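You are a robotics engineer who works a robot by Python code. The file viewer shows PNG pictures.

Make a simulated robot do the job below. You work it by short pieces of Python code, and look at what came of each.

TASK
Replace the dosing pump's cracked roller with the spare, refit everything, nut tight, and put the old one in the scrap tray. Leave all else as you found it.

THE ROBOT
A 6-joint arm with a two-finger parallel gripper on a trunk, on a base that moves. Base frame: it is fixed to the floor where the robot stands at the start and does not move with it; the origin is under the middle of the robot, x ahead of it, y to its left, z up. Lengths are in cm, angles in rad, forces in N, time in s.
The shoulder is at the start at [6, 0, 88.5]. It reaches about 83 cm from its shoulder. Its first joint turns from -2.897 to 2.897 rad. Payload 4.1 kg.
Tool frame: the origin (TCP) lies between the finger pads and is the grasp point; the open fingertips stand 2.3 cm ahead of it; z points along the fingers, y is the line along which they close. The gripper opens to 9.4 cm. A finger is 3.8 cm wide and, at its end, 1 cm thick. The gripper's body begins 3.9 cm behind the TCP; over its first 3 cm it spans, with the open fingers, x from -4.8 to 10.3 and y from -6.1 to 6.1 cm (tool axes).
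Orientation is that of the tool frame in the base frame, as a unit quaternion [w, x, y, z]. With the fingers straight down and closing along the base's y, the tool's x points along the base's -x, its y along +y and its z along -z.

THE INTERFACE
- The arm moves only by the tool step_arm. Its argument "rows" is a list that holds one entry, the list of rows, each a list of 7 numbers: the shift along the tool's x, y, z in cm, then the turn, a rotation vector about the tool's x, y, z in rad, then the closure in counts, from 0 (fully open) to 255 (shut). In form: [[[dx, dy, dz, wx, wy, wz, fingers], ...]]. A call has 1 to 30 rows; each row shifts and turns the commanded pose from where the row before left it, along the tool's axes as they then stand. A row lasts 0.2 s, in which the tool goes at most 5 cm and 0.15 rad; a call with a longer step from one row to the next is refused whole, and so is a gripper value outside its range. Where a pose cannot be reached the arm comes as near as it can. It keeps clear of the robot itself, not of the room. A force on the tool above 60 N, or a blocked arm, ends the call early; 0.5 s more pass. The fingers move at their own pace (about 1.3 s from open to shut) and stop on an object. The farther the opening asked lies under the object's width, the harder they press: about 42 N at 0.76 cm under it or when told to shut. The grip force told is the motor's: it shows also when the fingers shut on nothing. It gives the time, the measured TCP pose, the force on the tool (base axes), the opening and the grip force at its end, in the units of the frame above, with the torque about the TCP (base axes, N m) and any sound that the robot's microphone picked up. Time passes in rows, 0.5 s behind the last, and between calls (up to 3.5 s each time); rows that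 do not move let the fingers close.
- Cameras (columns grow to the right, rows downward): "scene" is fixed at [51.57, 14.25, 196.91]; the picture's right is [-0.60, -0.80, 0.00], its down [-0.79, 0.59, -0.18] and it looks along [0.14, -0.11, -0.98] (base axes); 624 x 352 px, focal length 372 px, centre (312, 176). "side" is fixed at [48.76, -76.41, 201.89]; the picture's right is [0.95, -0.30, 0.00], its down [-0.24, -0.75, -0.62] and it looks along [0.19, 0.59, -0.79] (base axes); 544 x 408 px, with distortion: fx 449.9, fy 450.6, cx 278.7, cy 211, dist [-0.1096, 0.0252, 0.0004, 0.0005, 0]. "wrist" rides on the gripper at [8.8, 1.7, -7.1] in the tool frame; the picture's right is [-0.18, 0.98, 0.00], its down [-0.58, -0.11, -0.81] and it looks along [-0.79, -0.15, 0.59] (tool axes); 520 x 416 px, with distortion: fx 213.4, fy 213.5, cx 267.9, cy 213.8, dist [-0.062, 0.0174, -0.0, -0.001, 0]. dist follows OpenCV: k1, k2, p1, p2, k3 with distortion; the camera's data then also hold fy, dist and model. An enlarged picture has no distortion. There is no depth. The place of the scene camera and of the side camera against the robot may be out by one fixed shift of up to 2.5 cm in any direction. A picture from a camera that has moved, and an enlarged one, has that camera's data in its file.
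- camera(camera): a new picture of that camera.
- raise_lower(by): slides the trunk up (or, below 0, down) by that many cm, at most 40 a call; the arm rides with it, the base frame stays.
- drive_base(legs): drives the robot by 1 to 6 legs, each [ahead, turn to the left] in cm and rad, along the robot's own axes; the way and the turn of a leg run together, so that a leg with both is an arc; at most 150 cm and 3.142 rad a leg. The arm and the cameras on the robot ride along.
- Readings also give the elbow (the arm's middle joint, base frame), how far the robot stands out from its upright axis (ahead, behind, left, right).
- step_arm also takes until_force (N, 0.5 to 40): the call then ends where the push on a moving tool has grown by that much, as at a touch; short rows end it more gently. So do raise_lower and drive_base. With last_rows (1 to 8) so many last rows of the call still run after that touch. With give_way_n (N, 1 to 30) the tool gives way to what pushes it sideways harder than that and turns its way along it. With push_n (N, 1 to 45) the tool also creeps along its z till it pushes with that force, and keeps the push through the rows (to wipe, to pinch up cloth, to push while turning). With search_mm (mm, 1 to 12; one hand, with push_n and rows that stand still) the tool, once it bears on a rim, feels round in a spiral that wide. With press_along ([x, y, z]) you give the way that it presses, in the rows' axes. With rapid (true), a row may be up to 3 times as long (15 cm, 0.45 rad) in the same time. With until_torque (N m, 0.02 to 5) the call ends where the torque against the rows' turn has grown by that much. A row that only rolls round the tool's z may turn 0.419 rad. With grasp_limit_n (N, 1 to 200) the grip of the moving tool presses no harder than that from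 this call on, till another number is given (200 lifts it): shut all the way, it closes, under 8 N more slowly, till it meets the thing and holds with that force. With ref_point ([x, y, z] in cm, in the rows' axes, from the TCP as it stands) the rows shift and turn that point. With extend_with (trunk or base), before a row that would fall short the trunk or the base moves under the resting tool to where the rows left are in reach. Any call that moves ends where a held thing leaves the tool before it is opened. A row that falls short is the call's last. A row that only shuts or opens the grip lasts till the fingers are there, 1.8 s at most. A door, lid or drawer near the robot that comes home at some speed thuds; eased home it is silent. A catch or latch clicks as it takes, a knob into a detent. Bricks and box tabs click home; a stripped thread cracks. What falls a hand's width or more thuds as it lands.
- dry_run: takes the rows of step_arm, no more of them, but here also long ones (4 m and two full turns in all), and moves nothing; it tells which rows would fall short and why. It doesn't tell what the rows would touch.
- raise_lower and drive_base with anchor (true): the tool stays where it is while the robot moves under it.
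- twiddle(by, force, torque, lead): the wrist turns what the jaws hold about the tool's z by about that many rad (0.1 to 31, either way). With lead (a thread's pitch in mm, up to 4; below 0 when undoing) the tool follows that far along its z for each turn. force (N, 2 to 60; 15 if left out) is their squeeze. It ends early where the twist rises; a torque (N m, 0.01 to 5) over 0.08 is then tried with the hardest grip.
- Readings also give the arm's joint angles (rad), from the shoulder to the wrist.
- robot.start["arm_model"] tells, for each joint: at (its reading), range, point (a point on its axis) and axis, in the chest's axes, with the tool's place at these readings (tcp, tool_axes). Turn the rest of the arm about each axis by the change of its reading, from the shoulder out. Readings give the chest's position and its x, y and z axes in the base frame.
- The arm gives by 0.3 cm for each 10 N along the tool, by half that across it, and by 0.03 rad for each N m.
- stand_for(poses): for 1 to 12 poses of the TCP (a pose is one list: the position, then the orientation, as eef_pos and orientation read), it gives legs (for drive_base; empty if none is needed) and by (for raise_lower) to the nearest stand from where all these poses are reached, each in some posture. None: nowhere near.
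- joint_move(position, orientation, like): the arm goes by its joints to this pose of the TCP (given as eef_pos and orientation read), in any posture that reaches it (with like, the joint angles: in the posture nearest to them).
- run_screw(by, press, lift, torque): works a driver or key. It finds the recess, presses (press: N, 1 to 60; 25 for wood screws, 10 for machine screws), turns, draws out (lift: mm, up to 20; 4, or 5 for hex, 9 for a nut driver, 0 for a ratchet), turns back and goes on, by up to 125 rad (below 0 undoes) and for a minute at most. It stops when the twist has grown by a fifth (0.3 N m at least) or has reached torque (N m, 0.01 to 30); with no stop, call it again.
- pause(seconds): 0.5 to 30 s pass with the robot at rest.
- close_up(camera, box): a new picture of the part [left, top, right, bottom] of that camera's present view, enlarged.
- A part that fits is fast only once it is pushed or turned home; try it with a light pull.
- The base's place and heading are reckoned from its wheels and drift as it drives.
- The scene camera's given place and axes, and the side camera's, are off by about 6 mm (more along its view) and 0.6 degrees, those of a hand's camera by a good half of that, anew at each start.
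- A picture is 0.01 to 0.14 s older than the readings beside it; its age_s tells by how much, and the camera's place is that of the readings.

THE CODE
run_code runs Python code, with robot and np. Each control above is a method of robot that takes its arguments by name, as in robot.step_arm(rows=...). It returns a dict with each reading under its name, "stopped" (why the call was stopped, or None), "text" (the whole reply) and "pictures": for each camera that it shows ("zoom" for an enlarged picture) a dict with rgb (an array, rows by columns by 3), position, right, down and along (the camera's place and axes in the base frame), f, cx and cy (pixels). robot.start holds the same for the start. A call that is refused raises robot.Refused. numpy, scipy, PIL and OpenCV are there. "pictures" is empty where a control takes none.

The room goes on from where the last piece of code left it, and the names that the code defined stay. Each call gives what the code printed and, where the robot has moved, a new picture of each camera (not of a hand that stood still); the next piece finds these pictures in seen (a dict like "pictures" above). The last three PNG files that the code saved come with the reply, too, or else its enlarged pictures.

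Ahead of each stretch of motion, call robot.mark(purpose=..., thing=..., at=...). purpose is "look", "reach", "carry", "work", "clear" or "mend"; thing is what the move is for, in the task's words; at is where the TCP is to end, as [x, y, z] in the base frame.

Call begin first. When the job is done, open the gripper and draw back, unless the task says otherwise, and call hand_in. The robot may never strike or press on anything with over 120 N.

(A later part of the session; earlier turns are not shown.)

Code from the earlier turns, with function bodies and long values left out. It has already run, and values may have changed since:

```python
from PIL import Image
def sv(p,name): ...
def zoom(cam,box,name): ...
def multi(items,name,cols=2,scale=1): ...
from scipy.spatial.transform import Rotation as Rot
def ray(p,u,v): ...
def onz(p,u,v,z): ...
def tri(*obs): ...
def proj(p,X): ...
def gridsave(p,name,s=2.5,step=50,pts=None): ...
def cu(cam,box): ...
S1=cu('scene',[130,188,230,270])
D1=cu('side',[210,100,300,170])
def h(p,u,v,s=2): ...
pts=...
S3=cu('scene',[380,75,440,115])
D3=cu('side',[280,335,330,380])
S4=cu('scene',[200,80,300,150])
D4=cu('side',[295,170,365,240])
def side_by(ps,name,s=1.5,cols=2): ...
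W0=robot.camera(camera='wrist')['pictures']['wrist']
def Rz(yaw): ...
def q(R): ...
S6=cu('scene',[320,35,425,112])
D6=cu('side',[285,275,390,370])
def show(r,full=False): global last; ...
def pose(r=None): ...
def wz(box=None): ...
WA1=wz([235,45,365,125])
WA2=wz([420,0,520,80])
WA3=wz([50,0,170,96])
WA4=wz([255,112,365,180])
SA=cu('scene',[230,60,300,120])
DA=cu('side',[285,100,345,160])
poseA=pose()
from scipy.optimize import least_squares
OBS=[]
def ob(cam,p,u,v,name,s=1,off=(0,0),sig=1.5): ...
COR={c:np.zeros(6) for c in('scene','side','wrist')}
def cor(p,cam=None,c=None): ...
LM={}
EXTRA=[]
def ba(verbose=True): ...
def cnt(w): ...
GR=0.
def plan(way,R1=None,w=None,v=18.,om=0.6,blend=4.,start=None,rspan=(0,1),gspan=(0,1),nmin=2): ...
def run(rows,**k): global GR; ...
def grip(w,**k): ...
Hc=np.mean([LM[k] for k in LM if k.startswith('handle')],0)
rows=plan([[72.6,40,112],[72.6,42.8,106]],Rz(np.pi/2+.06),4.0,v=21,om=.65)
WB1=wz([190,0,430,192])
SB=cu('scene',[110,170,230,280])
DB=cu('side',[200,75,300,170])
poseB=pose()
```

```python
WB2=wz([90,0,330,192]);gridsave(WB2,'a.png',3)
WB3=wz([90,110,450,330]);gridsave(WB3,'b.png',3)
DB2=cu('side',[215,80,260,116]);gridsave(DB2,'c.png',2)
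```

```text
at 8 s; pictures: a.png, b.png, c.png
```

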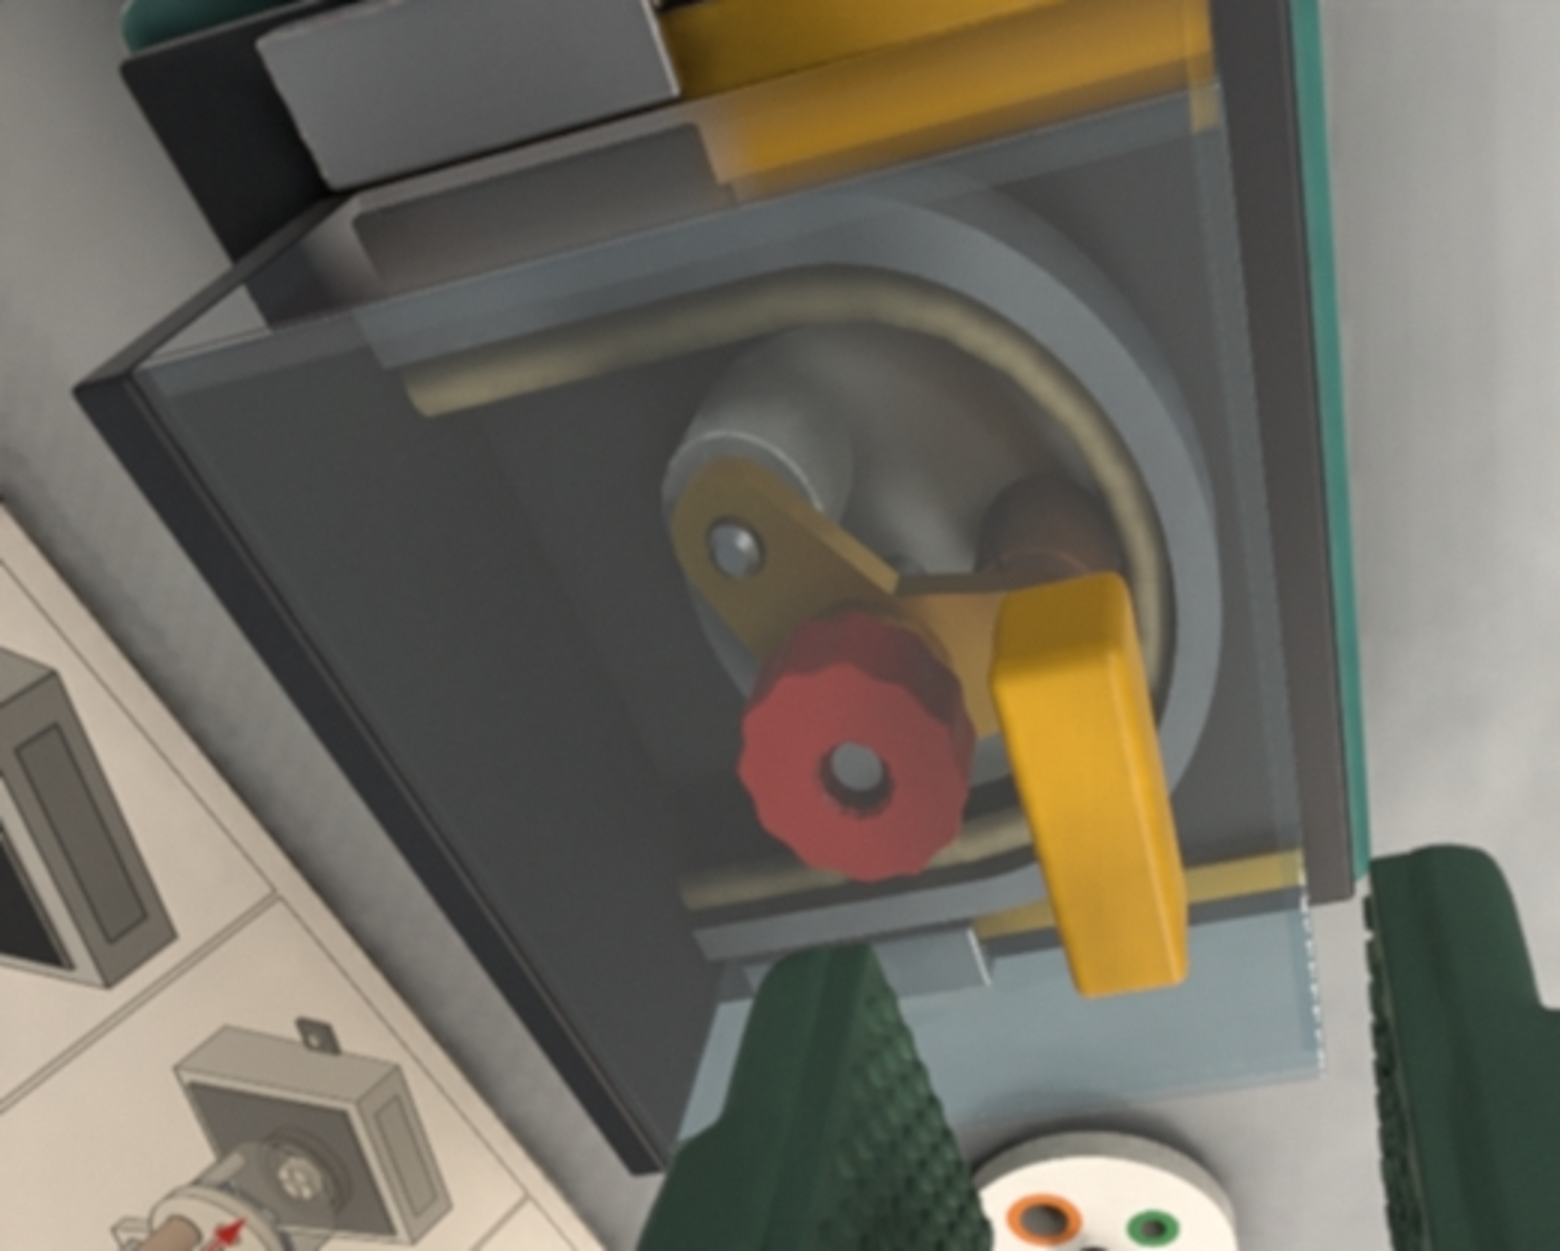

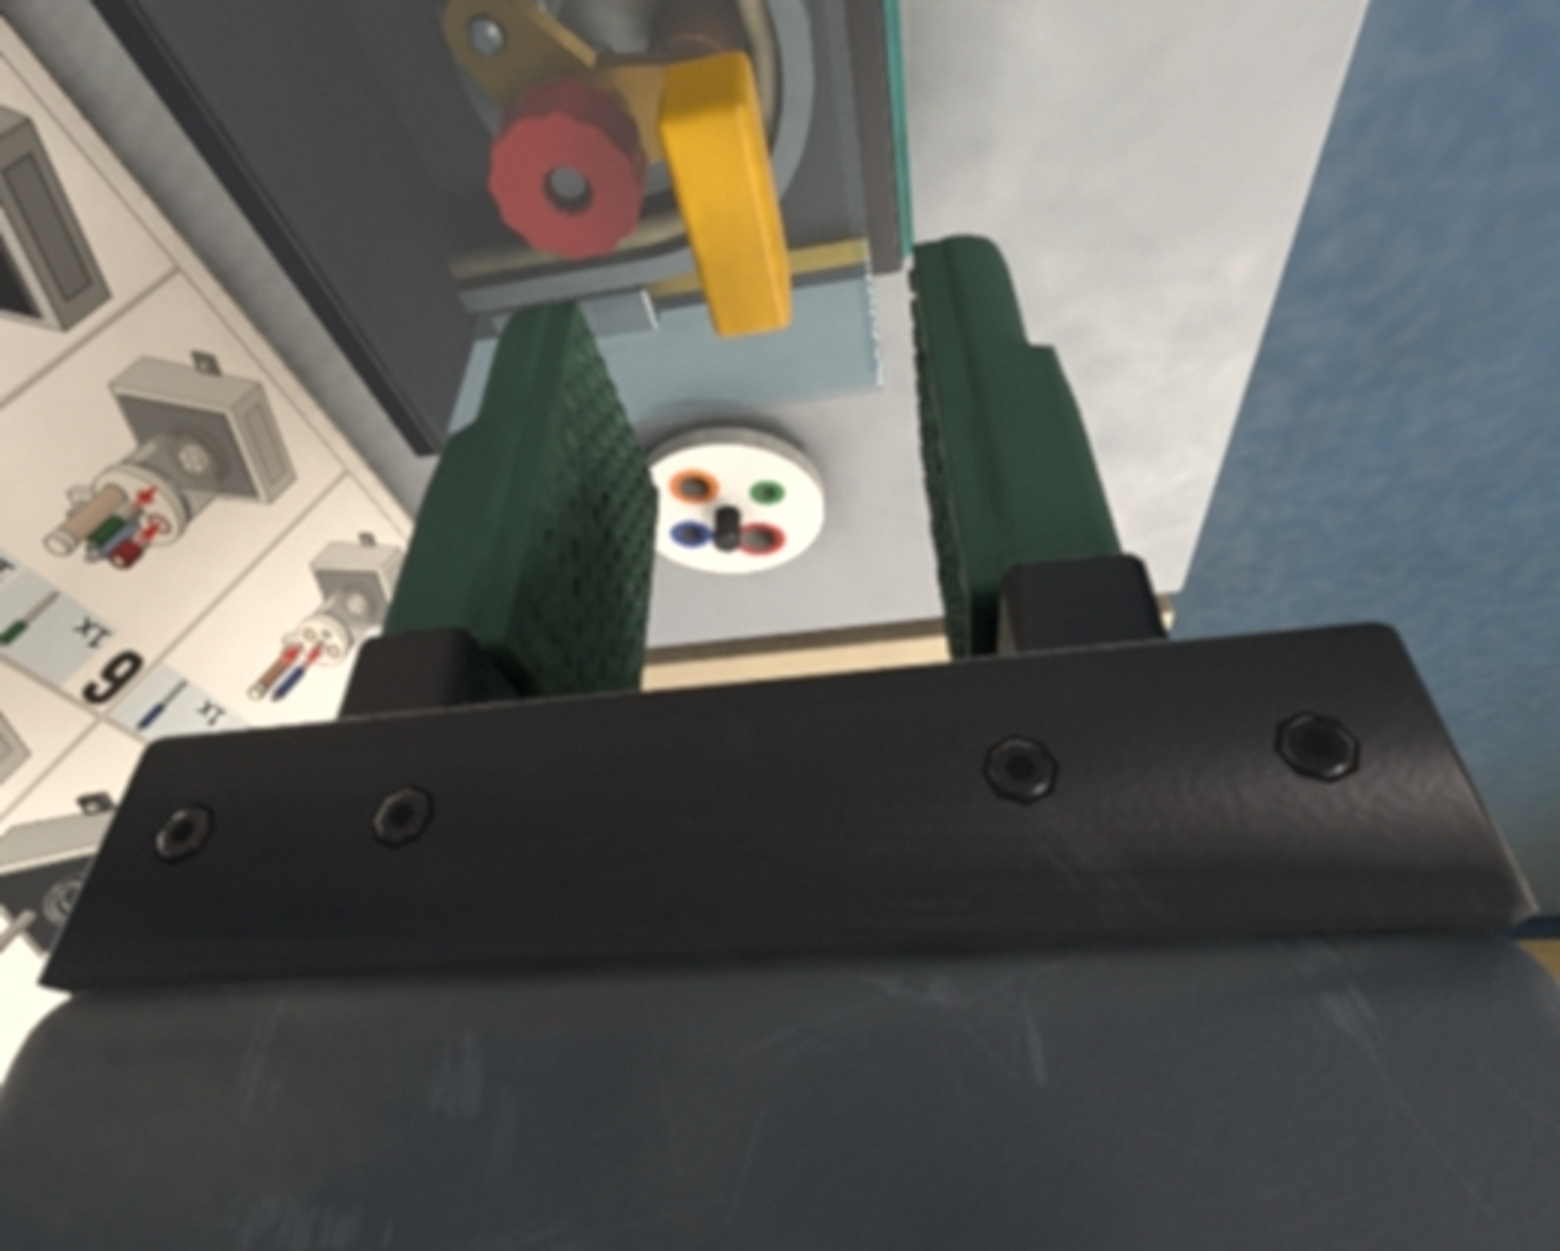

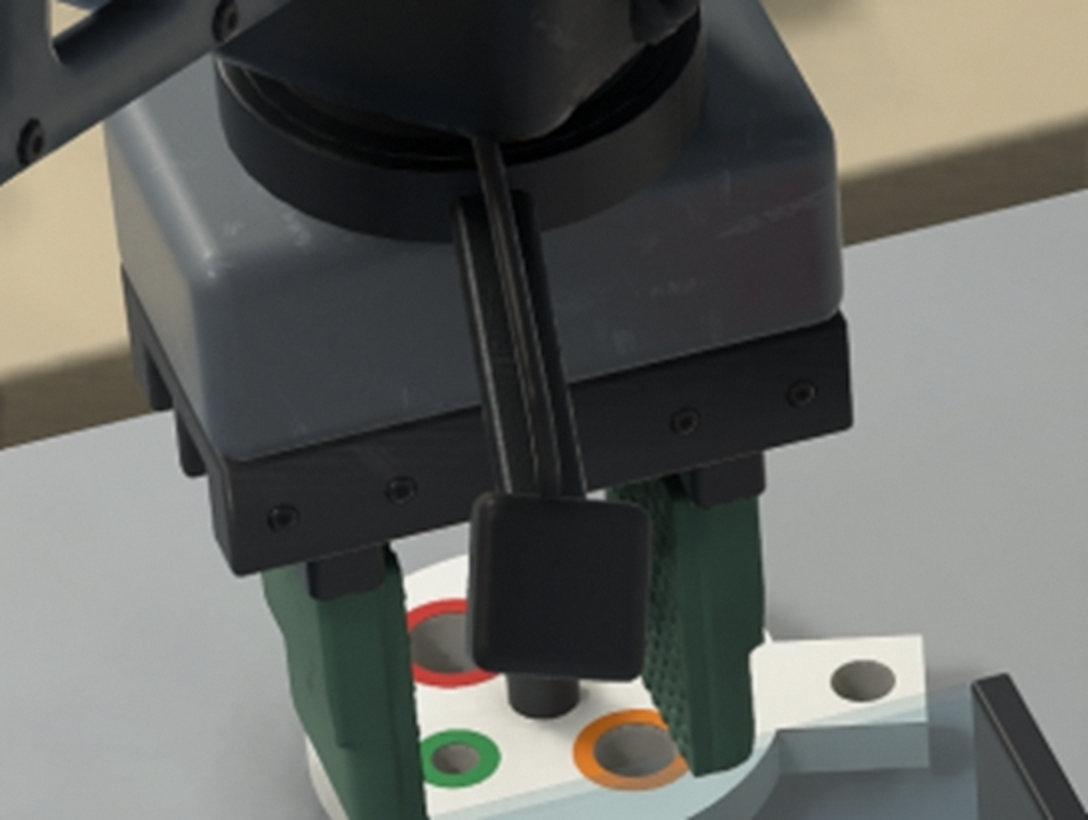

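```python
def totool(p,ps):
    t,R=ps;o=dict(p);Ri=R.inv()
    o['position']=Ri.apply(np.array(p['position'])-t)
    for k in('right','down','along'): o[k]=Ri.apply(np.array(p[k]))
    return o
WB3t=totool(WB3,poseB);DB2t=totool(DB2,poseB);DAt=totool(DA,poseA)
print(WB3t['position'],totool(WA1,poseA)['position'],WB3t['along'],totool(WA1,poseA)['along'])
for n,a,b,c in zip(['s1','s2','s3','s4'],[(1317,745),(1020,768),(402,816),(184,831)],[(283,518),(401,490),(684,421),(802,393)],[(1031,85),(1074,127),(1178,232),(1223,276)]):
    ob('wrist',WB3t,*a,n,3,sig=1);ob('side',DB2t,*b,n,2,sig=2);ob('side',DAt,*c,n,1.5,(936,0),sig=3)
ob('wrist',WB3t,577,301,'f1',3,sig=2);ob('side',DB2t,696,778,'f1',2,sig=3)
for n,uv,sg in [('nut top',(855,772),1.5),('pin R',(733,552),1.5),('wall top R back',(75,390),1.5),('wall top R front',(130,374),1.5),('wall top L back',(632,1175),1.5),('deck FL',(1350,902),3),('deck BR',(122,68),3),('cover top FR',(1221,82),3),('cover top FL',(1324,1078),3),('orange',(1044,1220),1.5),('handle top R back',(995,680),4),('handle top R front',(1118,653),4),('handle top L front',(1180,985),4),('handle top L back',(1082,996),4)]:
    ob('wrist',WB2,*uv,n,3,sig=sg)
def e1(C,L):
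    s=np.array([L[k] for k in('s1','s2','s3','s4')])
    r=[(s[:,0]-s[:,0].mean())/.005,(s[:,2]-s[:,2].mean())/.005,[(s[0,1]+s[3,1])/.01,(s[1,1]+s[2,1])/.01],(L['f1']-[1.88,-2.02,2.28])/.07]
    w=cor(WB3t,'wrist',C['wrist'])
    r.append((proj(w,[[-1.88,-2.02,2.28],[1.88,2.02,2.28]])-(np.array([[657,490],[913,243]])+.5)/3+.5).ravel()/2)
    for g in (['deck FR','deck FL','deck BR'],['wall top R back','wall top L back','wall top R front'],['t BL','t BR','t FL','t FR'],['cover top FR','cover top FL']):
        z=np.array([L[k][2] for k in g]);r.append((z-z.mean())/.03)
    r.append([(L['bolt'][2]-L['t bolt'][2])/.1])
    return np.concatenate(r)
EXTRA[:]=[e1];ba()
def yawof(a,b): d=LM[b]-LM[a];return np.arctan2(d[1],d[0])
print(yawof('deck FR','deck BR'),yawof('deck FR','deck FL')-np.pi/2,yawof('wall top R back','wall top L back')-np.pi/2,yawof('cover top FR','cover top FL')-np.pi/2)
def wo(p,u,v,z,s=3,cam=None): return onz(cor(p,cam),(u+.5)/s-.5,(v+.5)/s-.5,z)
zc=LM['cover top FR'][2]
for a,b in [((1221,82),(140,372)),((75,390),(632,1175)),((1289,0),(1354,895)),((1221,82),(1324,1078))]:
    d=wo(WB2,*b,zc)-wo(WB2,*a,zc);print(np.arctan2(d[1],d[0])%(np.pi/2))
```

```text
[ 8.76977885  1.58678776 -7.27061783] [ 8.63850386  1.66196909 -7.2688589 ] [-0.79089708 -0.14722953  0.59405178] [-0.7933212  -0.14883037  0.59030259]
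{'scene': array([-0.7041,  0.0358, -0.7011, -0.0075,  0.0042,  0.0059]), 'side': array([ 0.6929, -0.5906,  1.3042,  0.0026,  0.0008,  0.0016]), 'wrist': array([ 0.1023,  0.4866,  0.6061, -0.0039, -0.0036, -0.0027])}
bolt [77.06 34.54 85.7 ] [0.1  0.18 0.33]
card c [98.7  25.76 85.64] [0.24 0.21 0.45]
cover top FL [70.97 47.67 98.1 ] [0.08 0.18 0.24]
cover top FR [71.64 37.21 98.11] [0.08 0.13 0.24]
deck BR [84.05 36.47 91.95] [0.12 0.15 0.24]
deck FL [70.09 49.07 91.94] [0.1  0.18 0.24]
deck FR [70.84 35.67 91.94] [0.09 0.15 0.24]
f1 [ 1.87 -2.06  2.26] [0.06 0.06 0.07]
flange FR [71.67 36.56 92.28] [0.09 0.17 0.3 ]
handle top L back [73.93 44.62 99.88] [0.09 0.19 0.26]
handle top L front [72.8  44.55 99.92] [0.09 0.19 0.26]
handle top R back [ 74.13  40.65 100.04] [0.08 0.18 0.26]
handle top R front [72.99 40.6  99.99] [0.08 0.17 0.27]
lid hole [82.96 62.81 86.77] [0.17 0.38 0.39]
nut top [76.51 42.66 97.78] [0.09 0.19 0.29]
orange [78.62 62.3  86.63] [0.15 0.37 0.4 ]
pin R [77.77 40.93 95.54] [0.09 0.15 0.26]
puck [94.2  19.28 85.95] [0.19 0.17 0.35]
rail front outer [77.57 36.07 92.9 ] [0.09 0.18 0.29]
s1 [ 2.56  3.94 -4.82] [0.13 0.04 0.15]
s2 [ 2.56  2.16 -4.82] [0.13 0.03 0.15]
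s3 [ 2.56 -2.16 -4.82] [0.13 0.03 0.15]
s4 [ 2.56 -3.94 -4.82] [0.13 0.04 0.15]
spare [ 68.48 -36.87  87.41] [0.21 0.27 0.43]
t BL [ 89.53 -22.55  89.43] [0.24 0.21 0.38]
t BR [ 90.12 -32.47  89.43] [0.26 0.26 0.38]
t FL [ 77.66 -23.35  89.43] [0.2  0.21 0.38]
t FR [ 78.25 -33.11  89.44] [0.23 0.26 0.38]
t bolt [ 82.46 -21.15  85.7 ] [0.21 0.19 0.34]
t rod [ 88.58 -27.59  99.5 ] [0.23 0.23 0.33]
wall top L back [81.87 48.39 98.21] [0.1  0.19 0.21]
wall top R back [82.5  37.9  98.22] [0.08 0.13 0.2 ]
wall top R front [81.91 37.84 98.2 ] [0.08 0.13 0.2 ]
big []
0.06076945766267424 0.055316071835465275 0.05947536609301207 0.06405660069321994
0.06689768250799896
0.06242311035900938
0.06042663930532144
0.05789167764993519
at 8 s; pictures: none, as the robot has not moved
```

```python
AM=robot.start['arm_model']
def fk(j,chest=(30.80,4.0,102.35),yaw=.2508):
    p=np.array(AM['tcp']);R=Rot.from_matrix(np.array(AM['tool_axes']).T)
    for i in range(6,-1,-1):
        ax=np.array(AM['axis'][i])
        if not ax.any(): continue
        Q=Rot.from_rotvec(ax*(j[i]-AM['at'][i]));c=np.array(AM['point'][i])
        p=c+Q.apply(p-c);R=Q*R
    Q=Rot.from_euler('z',yaw);return Q.apply(p)+chest,Q*R
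for j,p,ch,yw,e in [([0.354, 0.354, 0.0, 0.819, 0.0, 1.969, -0.354],W0,(0,0,88.48),0,pose(robot.start)),([0.354, 0.358, 0.0, 0.81, 0.0, 1.972, -0.354],WA1,(30.80,4.0,102.35),.2508,poseA),(last['joint angles'],WB3,(30.80,4.0,102.35),.2508,poseB)]:
    ps=fk(j,ch,yw);t=totool(p,ps)
    print(ps[0].round(2),(e[0]-ps[0]).round(2),(e[1]*ps[1].inv()).as_rotvec().round(4),t['position'].round(2),t['along'].round(4),t['right'].round(4))
for i in range(3):
    r=robot.camera(camera='wrist');print(r['pictures']['wrist']['position'],r['pictures']['wrist']['along'],r.get('eef_pos'))
```

```text
[ 47.15 -15.2  115.2 ] [-0.07 -0.13 -0.15] [ 0.0018 -0.0003 -0.0001] [ 8.77  1.72 -7.16] [-0.7928 -0.1482  0.5913] [-0.1835  0.983   0.0003]
[ 80.31   0.97 129.16] [-0.17 -0.18  0.06] [ 0.0021  0.0019 -0.0022] [ 8.83  1.53 -7.34] [-0.7922 -0.1491  0.5917] [-0.186   0.9826 -0.0015]
[ 72.78  42.96 105.68] [ 0.09 -0.11  0.09] [ 0.003  -0.0003 -0.0003] [ 8.91  1.51 -7.33] [-0.7926 -0.1477  0.5916] [-0.1838  0.983  -0.0007]
[ 71.83  33.99 113.03] [ 0.098   0.7992 -0.5931] None
[ 71.83  33.99 113.03] [ 0.098   0.7992 -0.5931] None
[ 71.83  33.99 113.03] [ 0.098   0.7992 -0.5931] None
at 8 s; pictures: none, as the robot has not moved
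```

```python
raw_pose=pose
CAMT=np.array([8.74,1.66,-7.27])
CAMR=Rot.from_matrix(np.array([[-0.1840,0.9829,0.],[-0.5815,-0.1089,-0.8062],[-0.7925,-0.1483,0.5915]]).T)
LOG=[]
def campose(p):
    R=Rot.from_matrix(np.stack([p['right'],p['down'],p['along']],1))*CAMR.inv()
    return np.array(p['position'])-R.apply(CAMT),R
def pose(r=None):
    r=r or last
    if '_f' not in r:
        e=raw_pose(r);f=fk(r['joint angles'],(30.78,3.88,102.42))
        p=r['pictures'].get('wrist') or robot.camera(camera='wrist')['pictures']['wrist'];c=campose(p)
        r['_f']=((e[0]+f[0]+c[0])/3,c[1]);LOG.append((e,f,c))
    return r['_f']
def ypr(R):
    M=(R*Rz(0).inv());e=M.as_euler('xyz');return e.round(4)
def st():
    p,R=pose();e,f,c=LOG[-1]
    print('fused',p.round(2),'rpy',ypr(R),'| eef',(e[0]-p).round(2),'fk',(f[0]-p).round(2),'cam',(c[0]-p).round(2),'trunk',last['trunk travel left (down, up)'])
st()
PY=0.061
robot.mark(purpose='reach',thing="dosing pump's cover",at=[73.45,42.6,100.8])
run(plan([[73.45,42.6,103.5],[73.45,42.6,100.8]],Rz(np.pi/2+PY),2.8,v=9,blend=1.5));st()
WC1=wz([130,0,390,260]);gridsave(WC1,'a.png',3);poseC=pose()
DC=cu('side',[215,100,280,150]);gridsave(DC,'b.png',2)
```

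```text
fused [ 72.86  42.83 105.76] rpy [0.0025 0.0014 1.6321] | eef [0.01 0.02 0.01] fk [-0.09  0.01 -0.  ] cam [ 0.08 -0.03 -0.01] trunk [-45.4, 13.6]
t 9.0 p [73.3, 42.52, 100.83] q [0.0, 0.728, -0.685, -0.001] F [-0.4, -0.1, -0.7] T [-0.04, -0.01, -0.01] w 2.81 g 0.1 stop None ["joints allow a turn about the tool's z of: [3.84, -2.094]"]
fused [ 73.37  42.52 100.82] rpy [0.0025 0.0011 1.6342] | eef [-0.07  0.    0.01] fk [-0.01 -0.03  0.06] cam [ 0.08  0.03 -0.07] trunk [-45.4, 13.6]
at 9 s; pictures: scene, wrist, side, a.png, b.png
```

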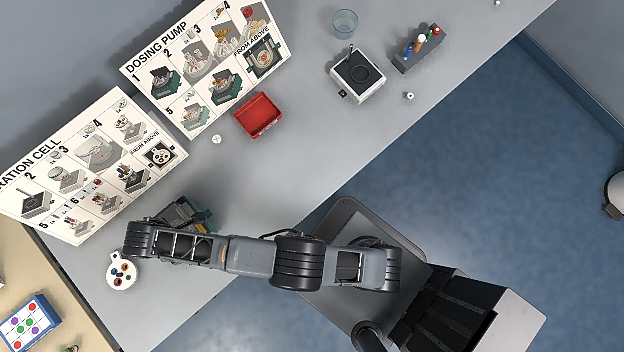

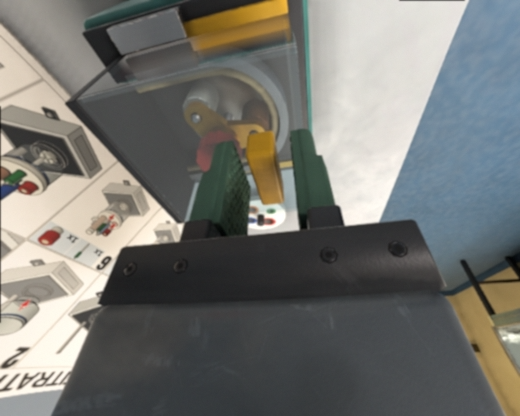

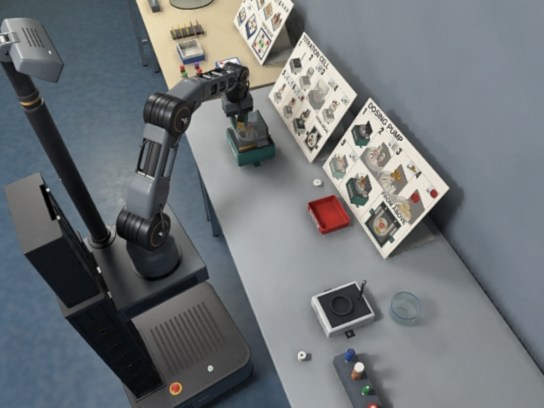

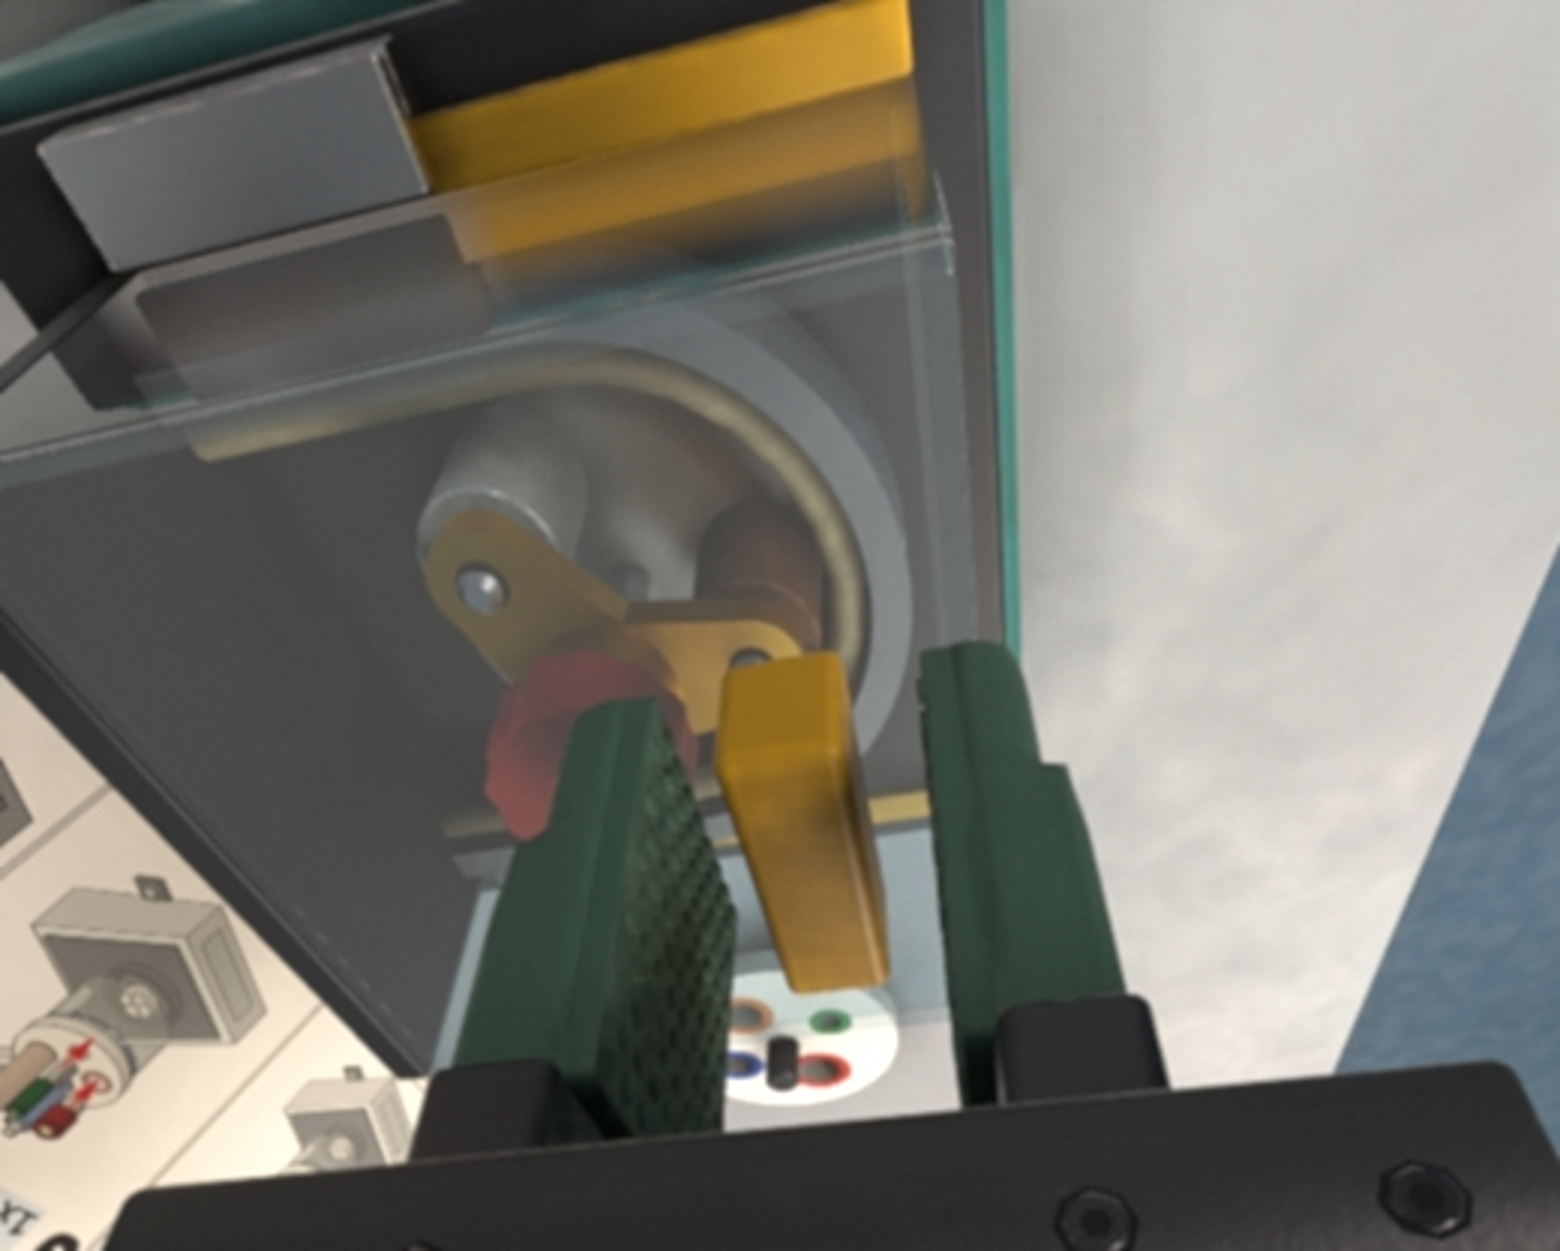

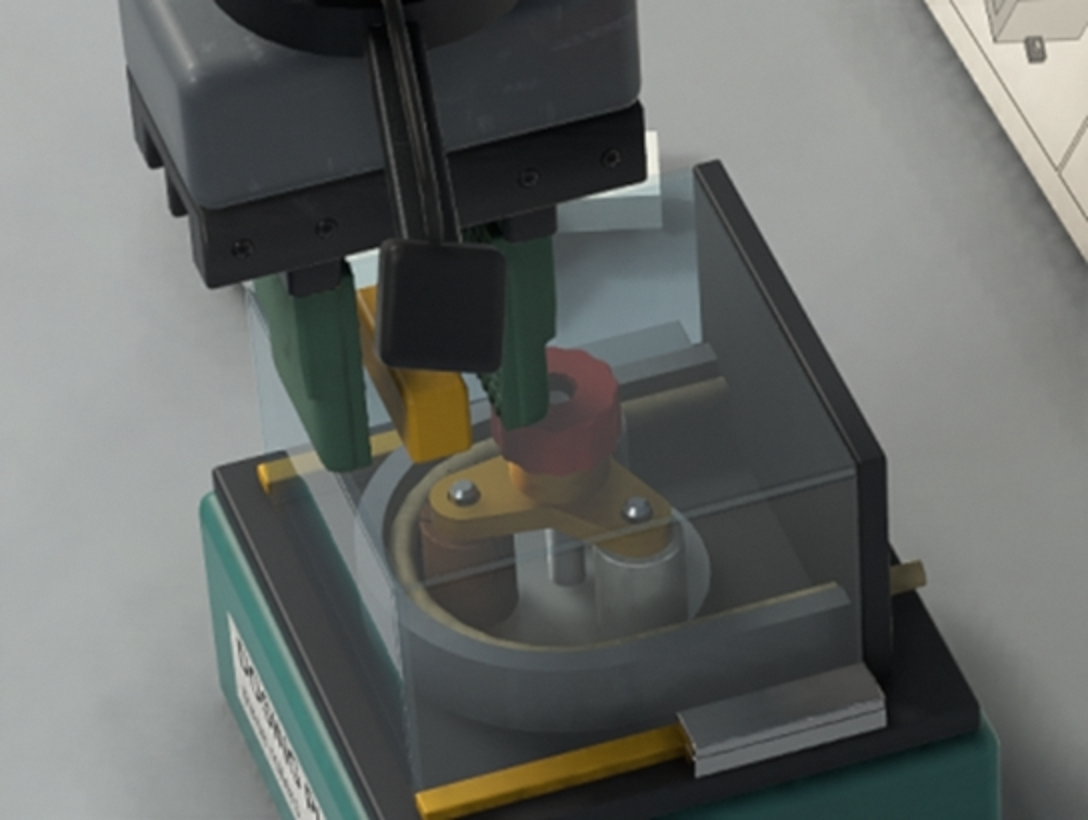

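```python
WC0=wz();WC2=wz([60,0,260,160])
run([[0,0,0,0,0,0,255]]+[[0,0,0,0,0,0,255]]*2);st()
WD0=wz();WD1=wz([130,0,390,260]);WD2=wz([60,0,260,160]);poseD=pose()
DD=cu('side',[215,100,280,150]);DD2=cu('side',[248,132,278,154])
side_by([WC2,WD2,WD1,DD2],'a.png',1.5)
```

```text
t 10.4 p [73.3, 42.53, 100.83] q [0.0, 0.728, -0.685, -0.001] F [0.0, 0.4, -0.5] T [-0.04, 0.05, 0.01] w 1.34 g 42.0 stop None ['mean force: [0.11, -0.14, 0.1]', "joints allow a turn about the tool's z of: [3.84, -2.094]"]
fused [ 73.37  42.52 100.82] rpy [0.0022 0.0015 1.6339] | eef [-0.07  0.01  0.01] fk [-0.01 -0.04  0.06] cam [ 0.09  0.03 -0.07] trunk [-45.4, 13.6]
at 10 s; pictures: scene, wrist, side, a.png
```

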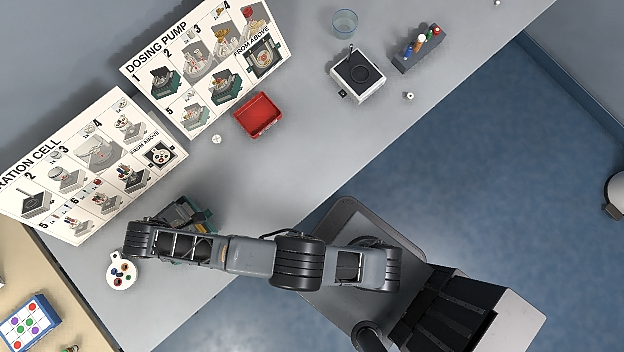

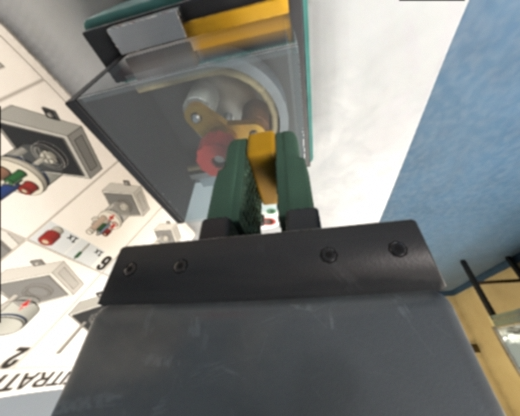

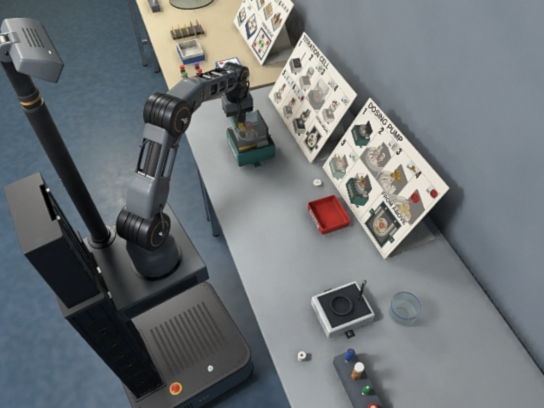

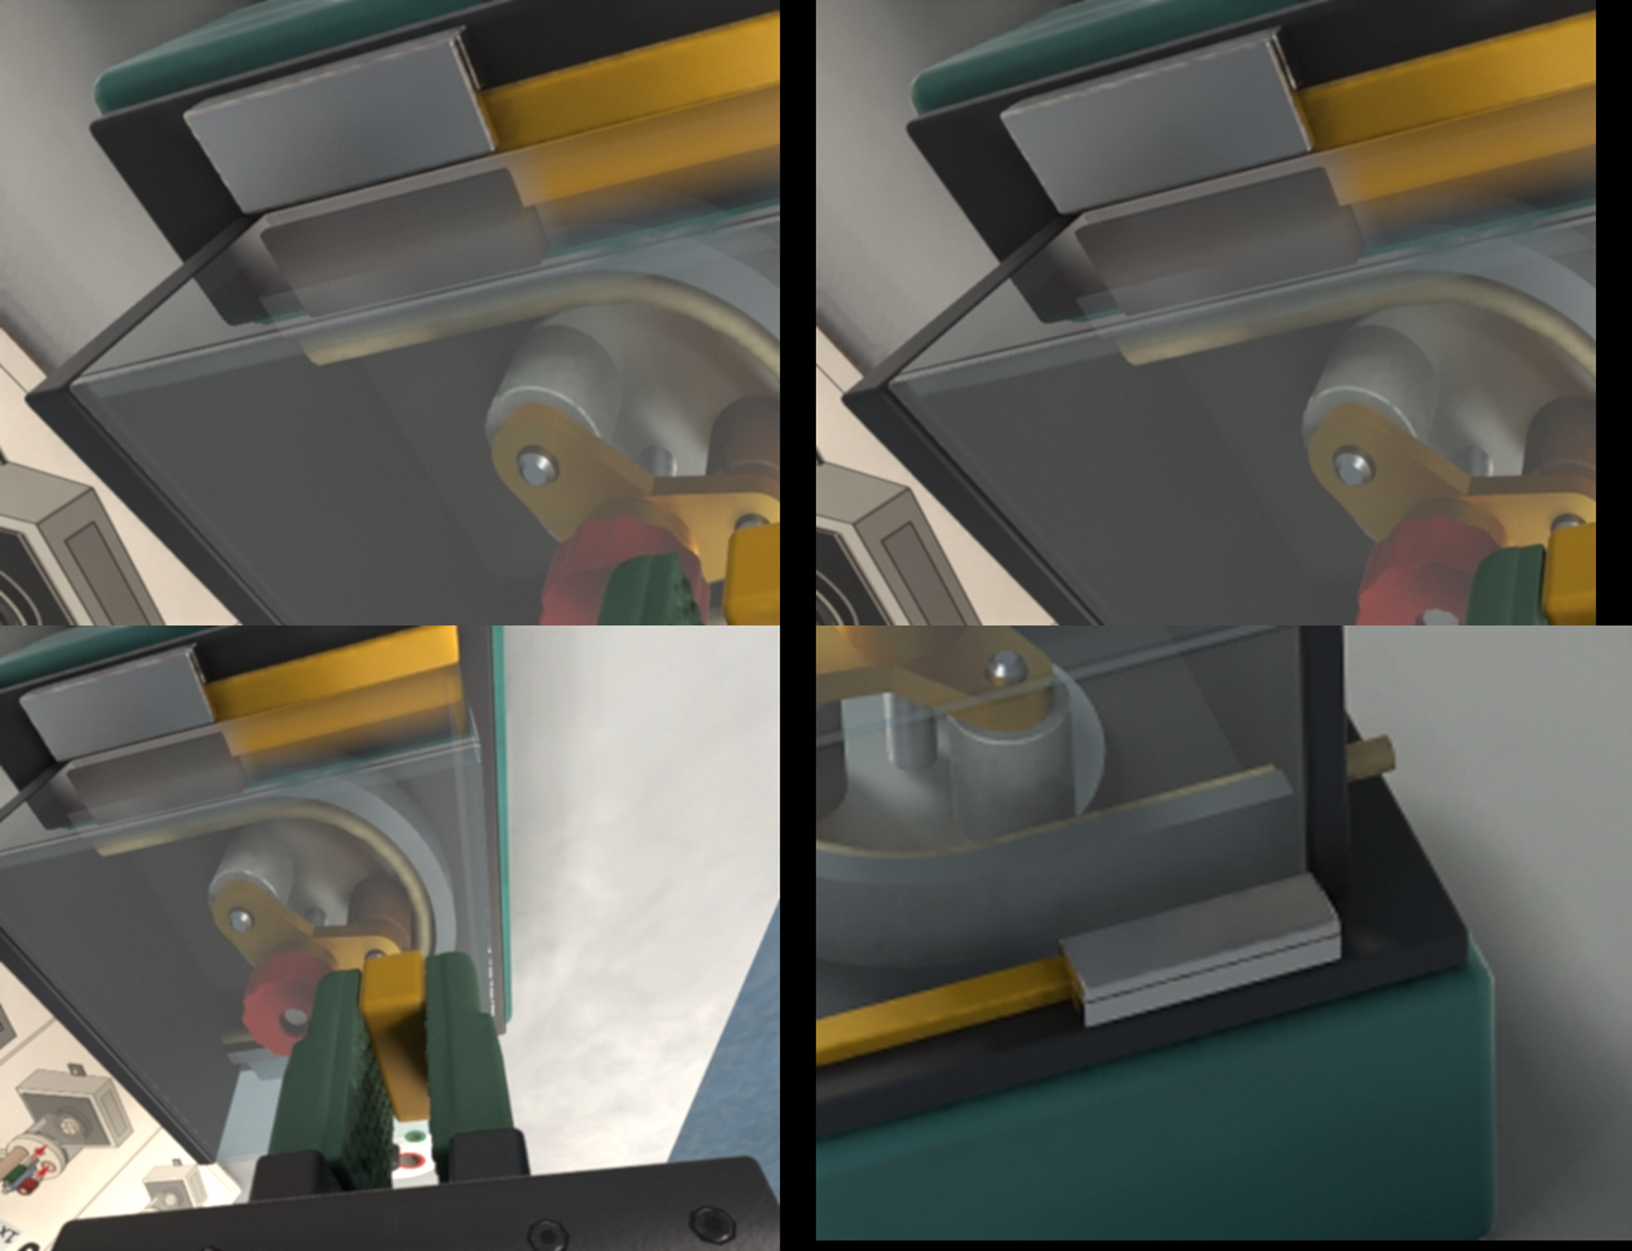

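```python
AX=np.array([np.cos(PY),np.sin(PY),0]);AY=np.array([-np.sin(PY),np.cos(PY),0])
tgt=pose()[0]-AX*5.2
robot.mark(purpose='work',thing="dosing pump's cover",at=tgt.round(2).tolist())
run(plan([tgt],v=3),until_force=20);st()
WE0=wz();WE1=wz([130,0,390,260]);WE2=wz([20,0,220,160]);poseE=pose()
DE=cu('side',[205,100,280,160]);DE2=cu('side',[248,132,278,154])
side_by([WE2,WE1,DE,DE2],'a.png',1.5)
```

```text
t 13.9 p [68.09, 42.25, 100.91] q [0.0, 0.728, -0.685, -0.001] F [-0.5, -0.2, 0.1] T [0.0, 0.0, 0.03] w 1.34 g 42.3 stop None ["joints allow a turn about the tool's z of: [3.665, -2.094]"]
fused [ 68.1   42.23 100.89] rpy [0.0016 0.0008 1.6325] | eef [-0.01  0.02  0.02] fk [-0.01 -0.07  0.03] cam [ 0.02  0.04 -0.04] trunk [-45.4, 13.6]
at 14 s; pictures: scene, wrist, side, a.png
```

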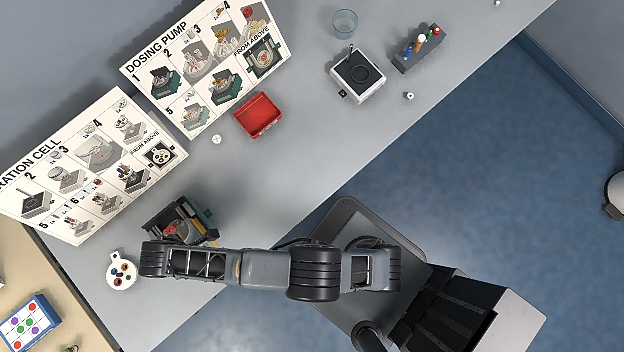

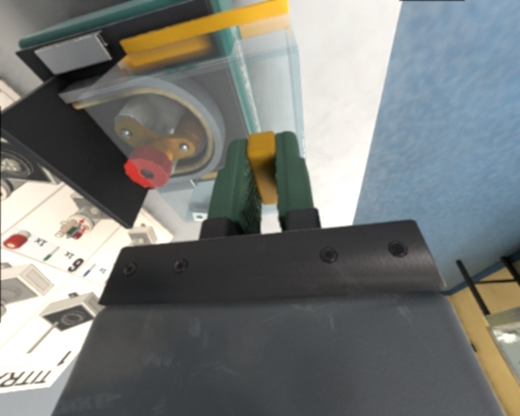

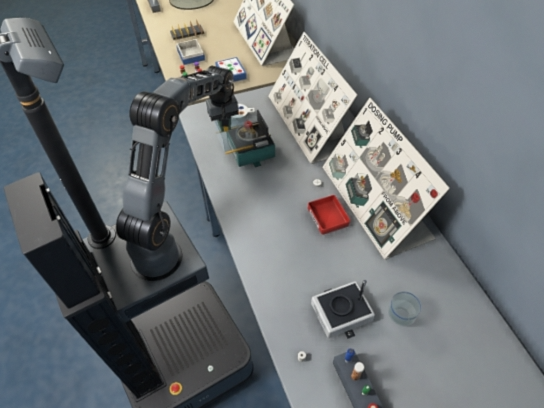

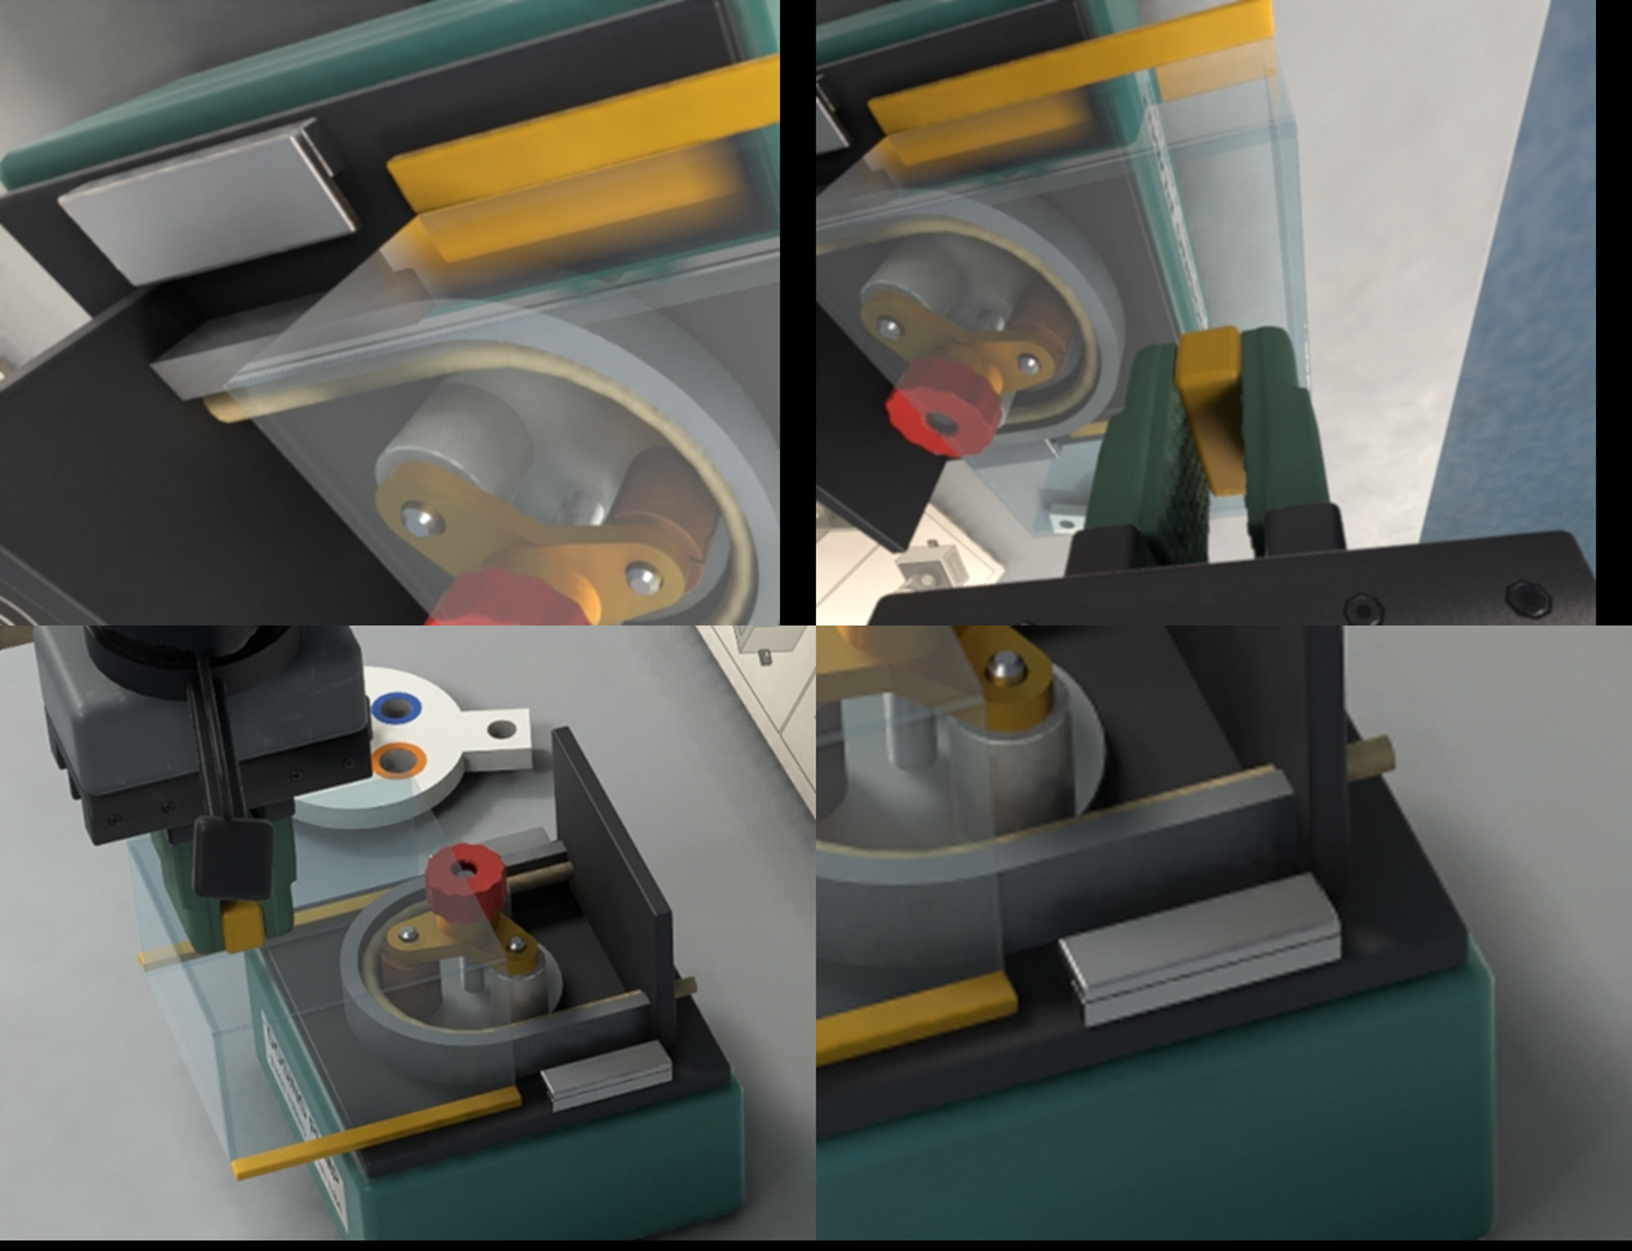

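```python
robot.mark(purpose='carry',thing="dosing pump's cover",at=[70,8,93.9])
rows=plan([pose()[0]-AX*1.0+[0,0,8.6],[70,8,107],[70,8,95.0]],v=18,blend=[3.5,6])
d=robot.dry_run(rows=[rows])['text'];print(len(rows),d)
if d.startswith('every'):
    run(rows);st()
    run(plan([pose()[0]+[0,0,-2]],v=1.2),until_force=3);st()
    side_by([wz([90,0,350,208]),cu('side',[225,160,305,250])],'a.png',1.5)
```

```text
17 every row is in reach
t 17.8 p [69.95, 7.94, 95.07] q [0.001, 0.728, -0.685, 0.003] F [0.6, -0.4, -1.1] T [-0.01, 0.03, -0.01] w 1.34 g 41.8 stop None ["joints allow a turn about the tool's z of: [4.538, -1.396]"]
fused [70.05  7.94 94.98] rpy [-0.0052  0.0042  1.6325] | eef [-0.1   0.    0.09] fk [-0.04  0.01  0.04] cam [ 0.14 -0.01 -0.13] trunk [-45.4, 13.6]
t 19.9 p [70.0, 7.99, 93.78] q [0.0, 0.728, -0.685, 0.002] F [1.1, 0.4, 0.1] T [0.04, 0.04, -0.02] w 1.34 g 42.1 stop stopped in row 8: the force on the tool changed by as much as was asked; the commanded pose now lies on the row's line, as far along as the tool got ["joints allow a turn about the tool's z of: [4.538, -1.396]", "stopped in row 8: the force on the tool changed by as much as was asked; the commanded pose now lies on the row's line, as far along as the tool got"]
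fused [70.05  7.95 93.84] rpy [-0.0033  0.0025  1.6317] | eef [-0.05  0.04 -0.06] fk [-0.08 -0.    0.05] cam [ 0.13 -0.04  0.  ] trunk [-45.4, 13.6]
at 20 s; pictures: scene, wrist, side, a.png
```

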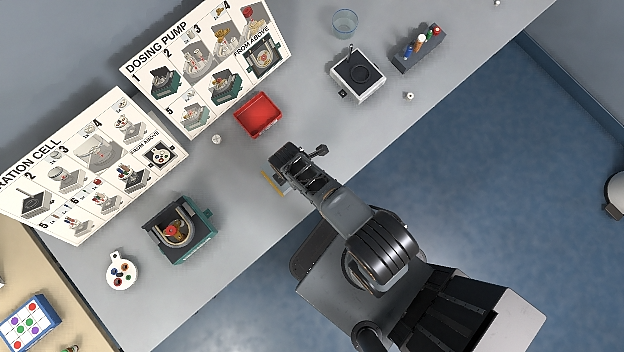

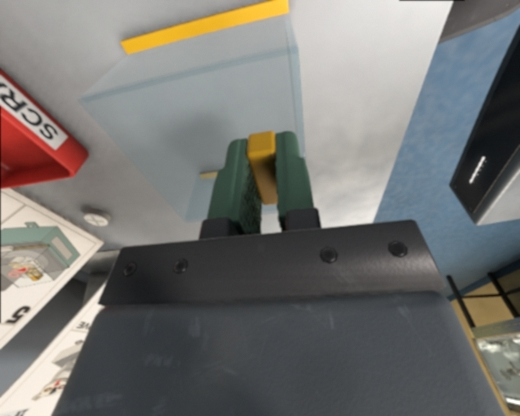

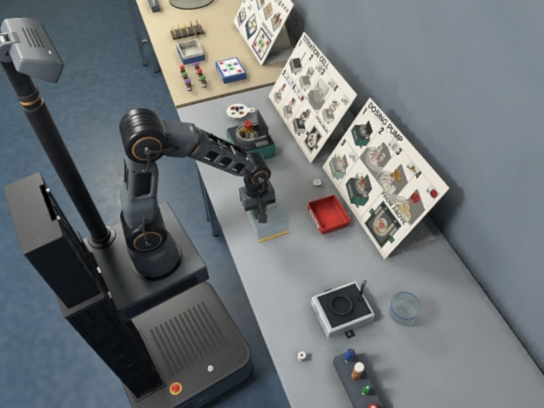

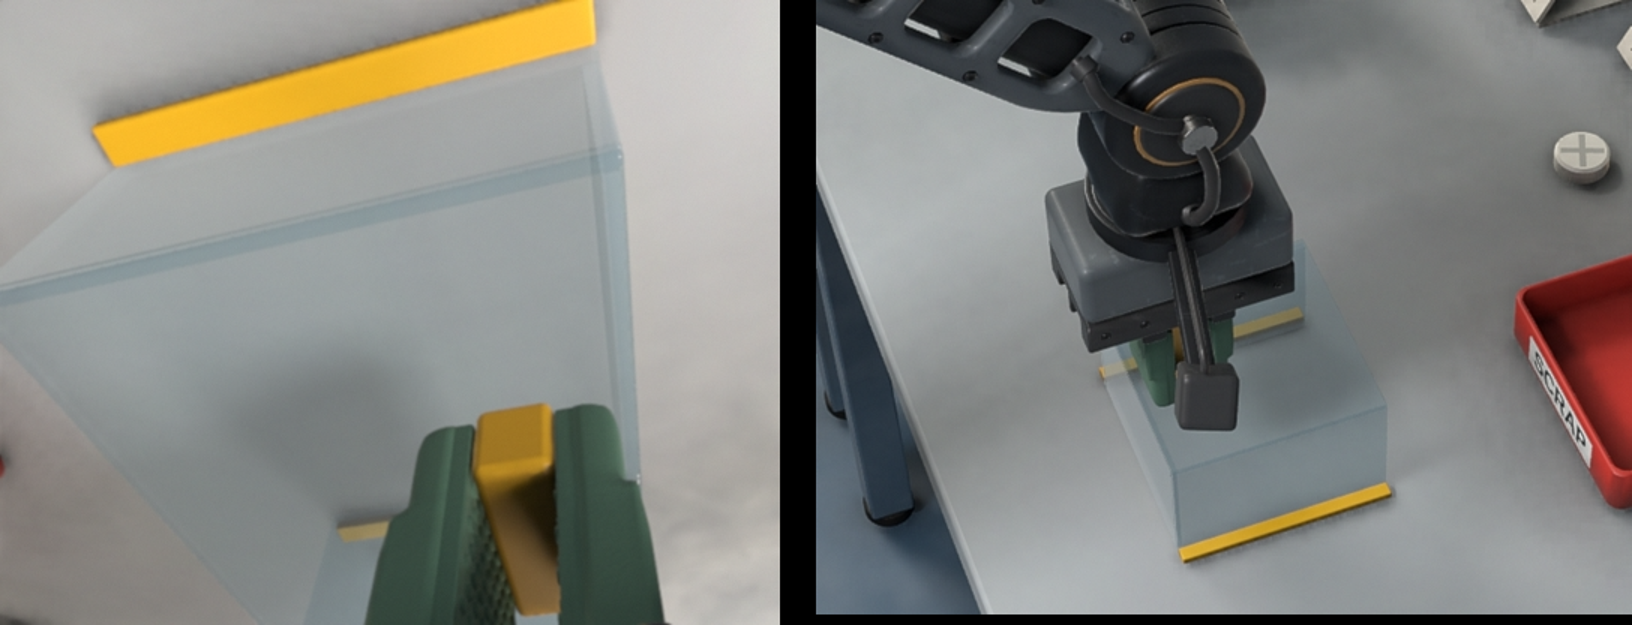

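```python
poseCover=pose();WF0=wz();WF1=wz([130,0,390,260]);WF2=wz([20,0,220,160])
DF=cu('side',[240,190,290,245])
S7=cu('scene',[150,208,205,252]);D7=cu('side',[230,116,268,146])
gridsave(S7,'a.png',2.5);gridsave(D7,'b.png',2.5);gridsave(DF,'c.png',2)
```

```text
at 20 s; pictures: a.png, b.png, c.png
```

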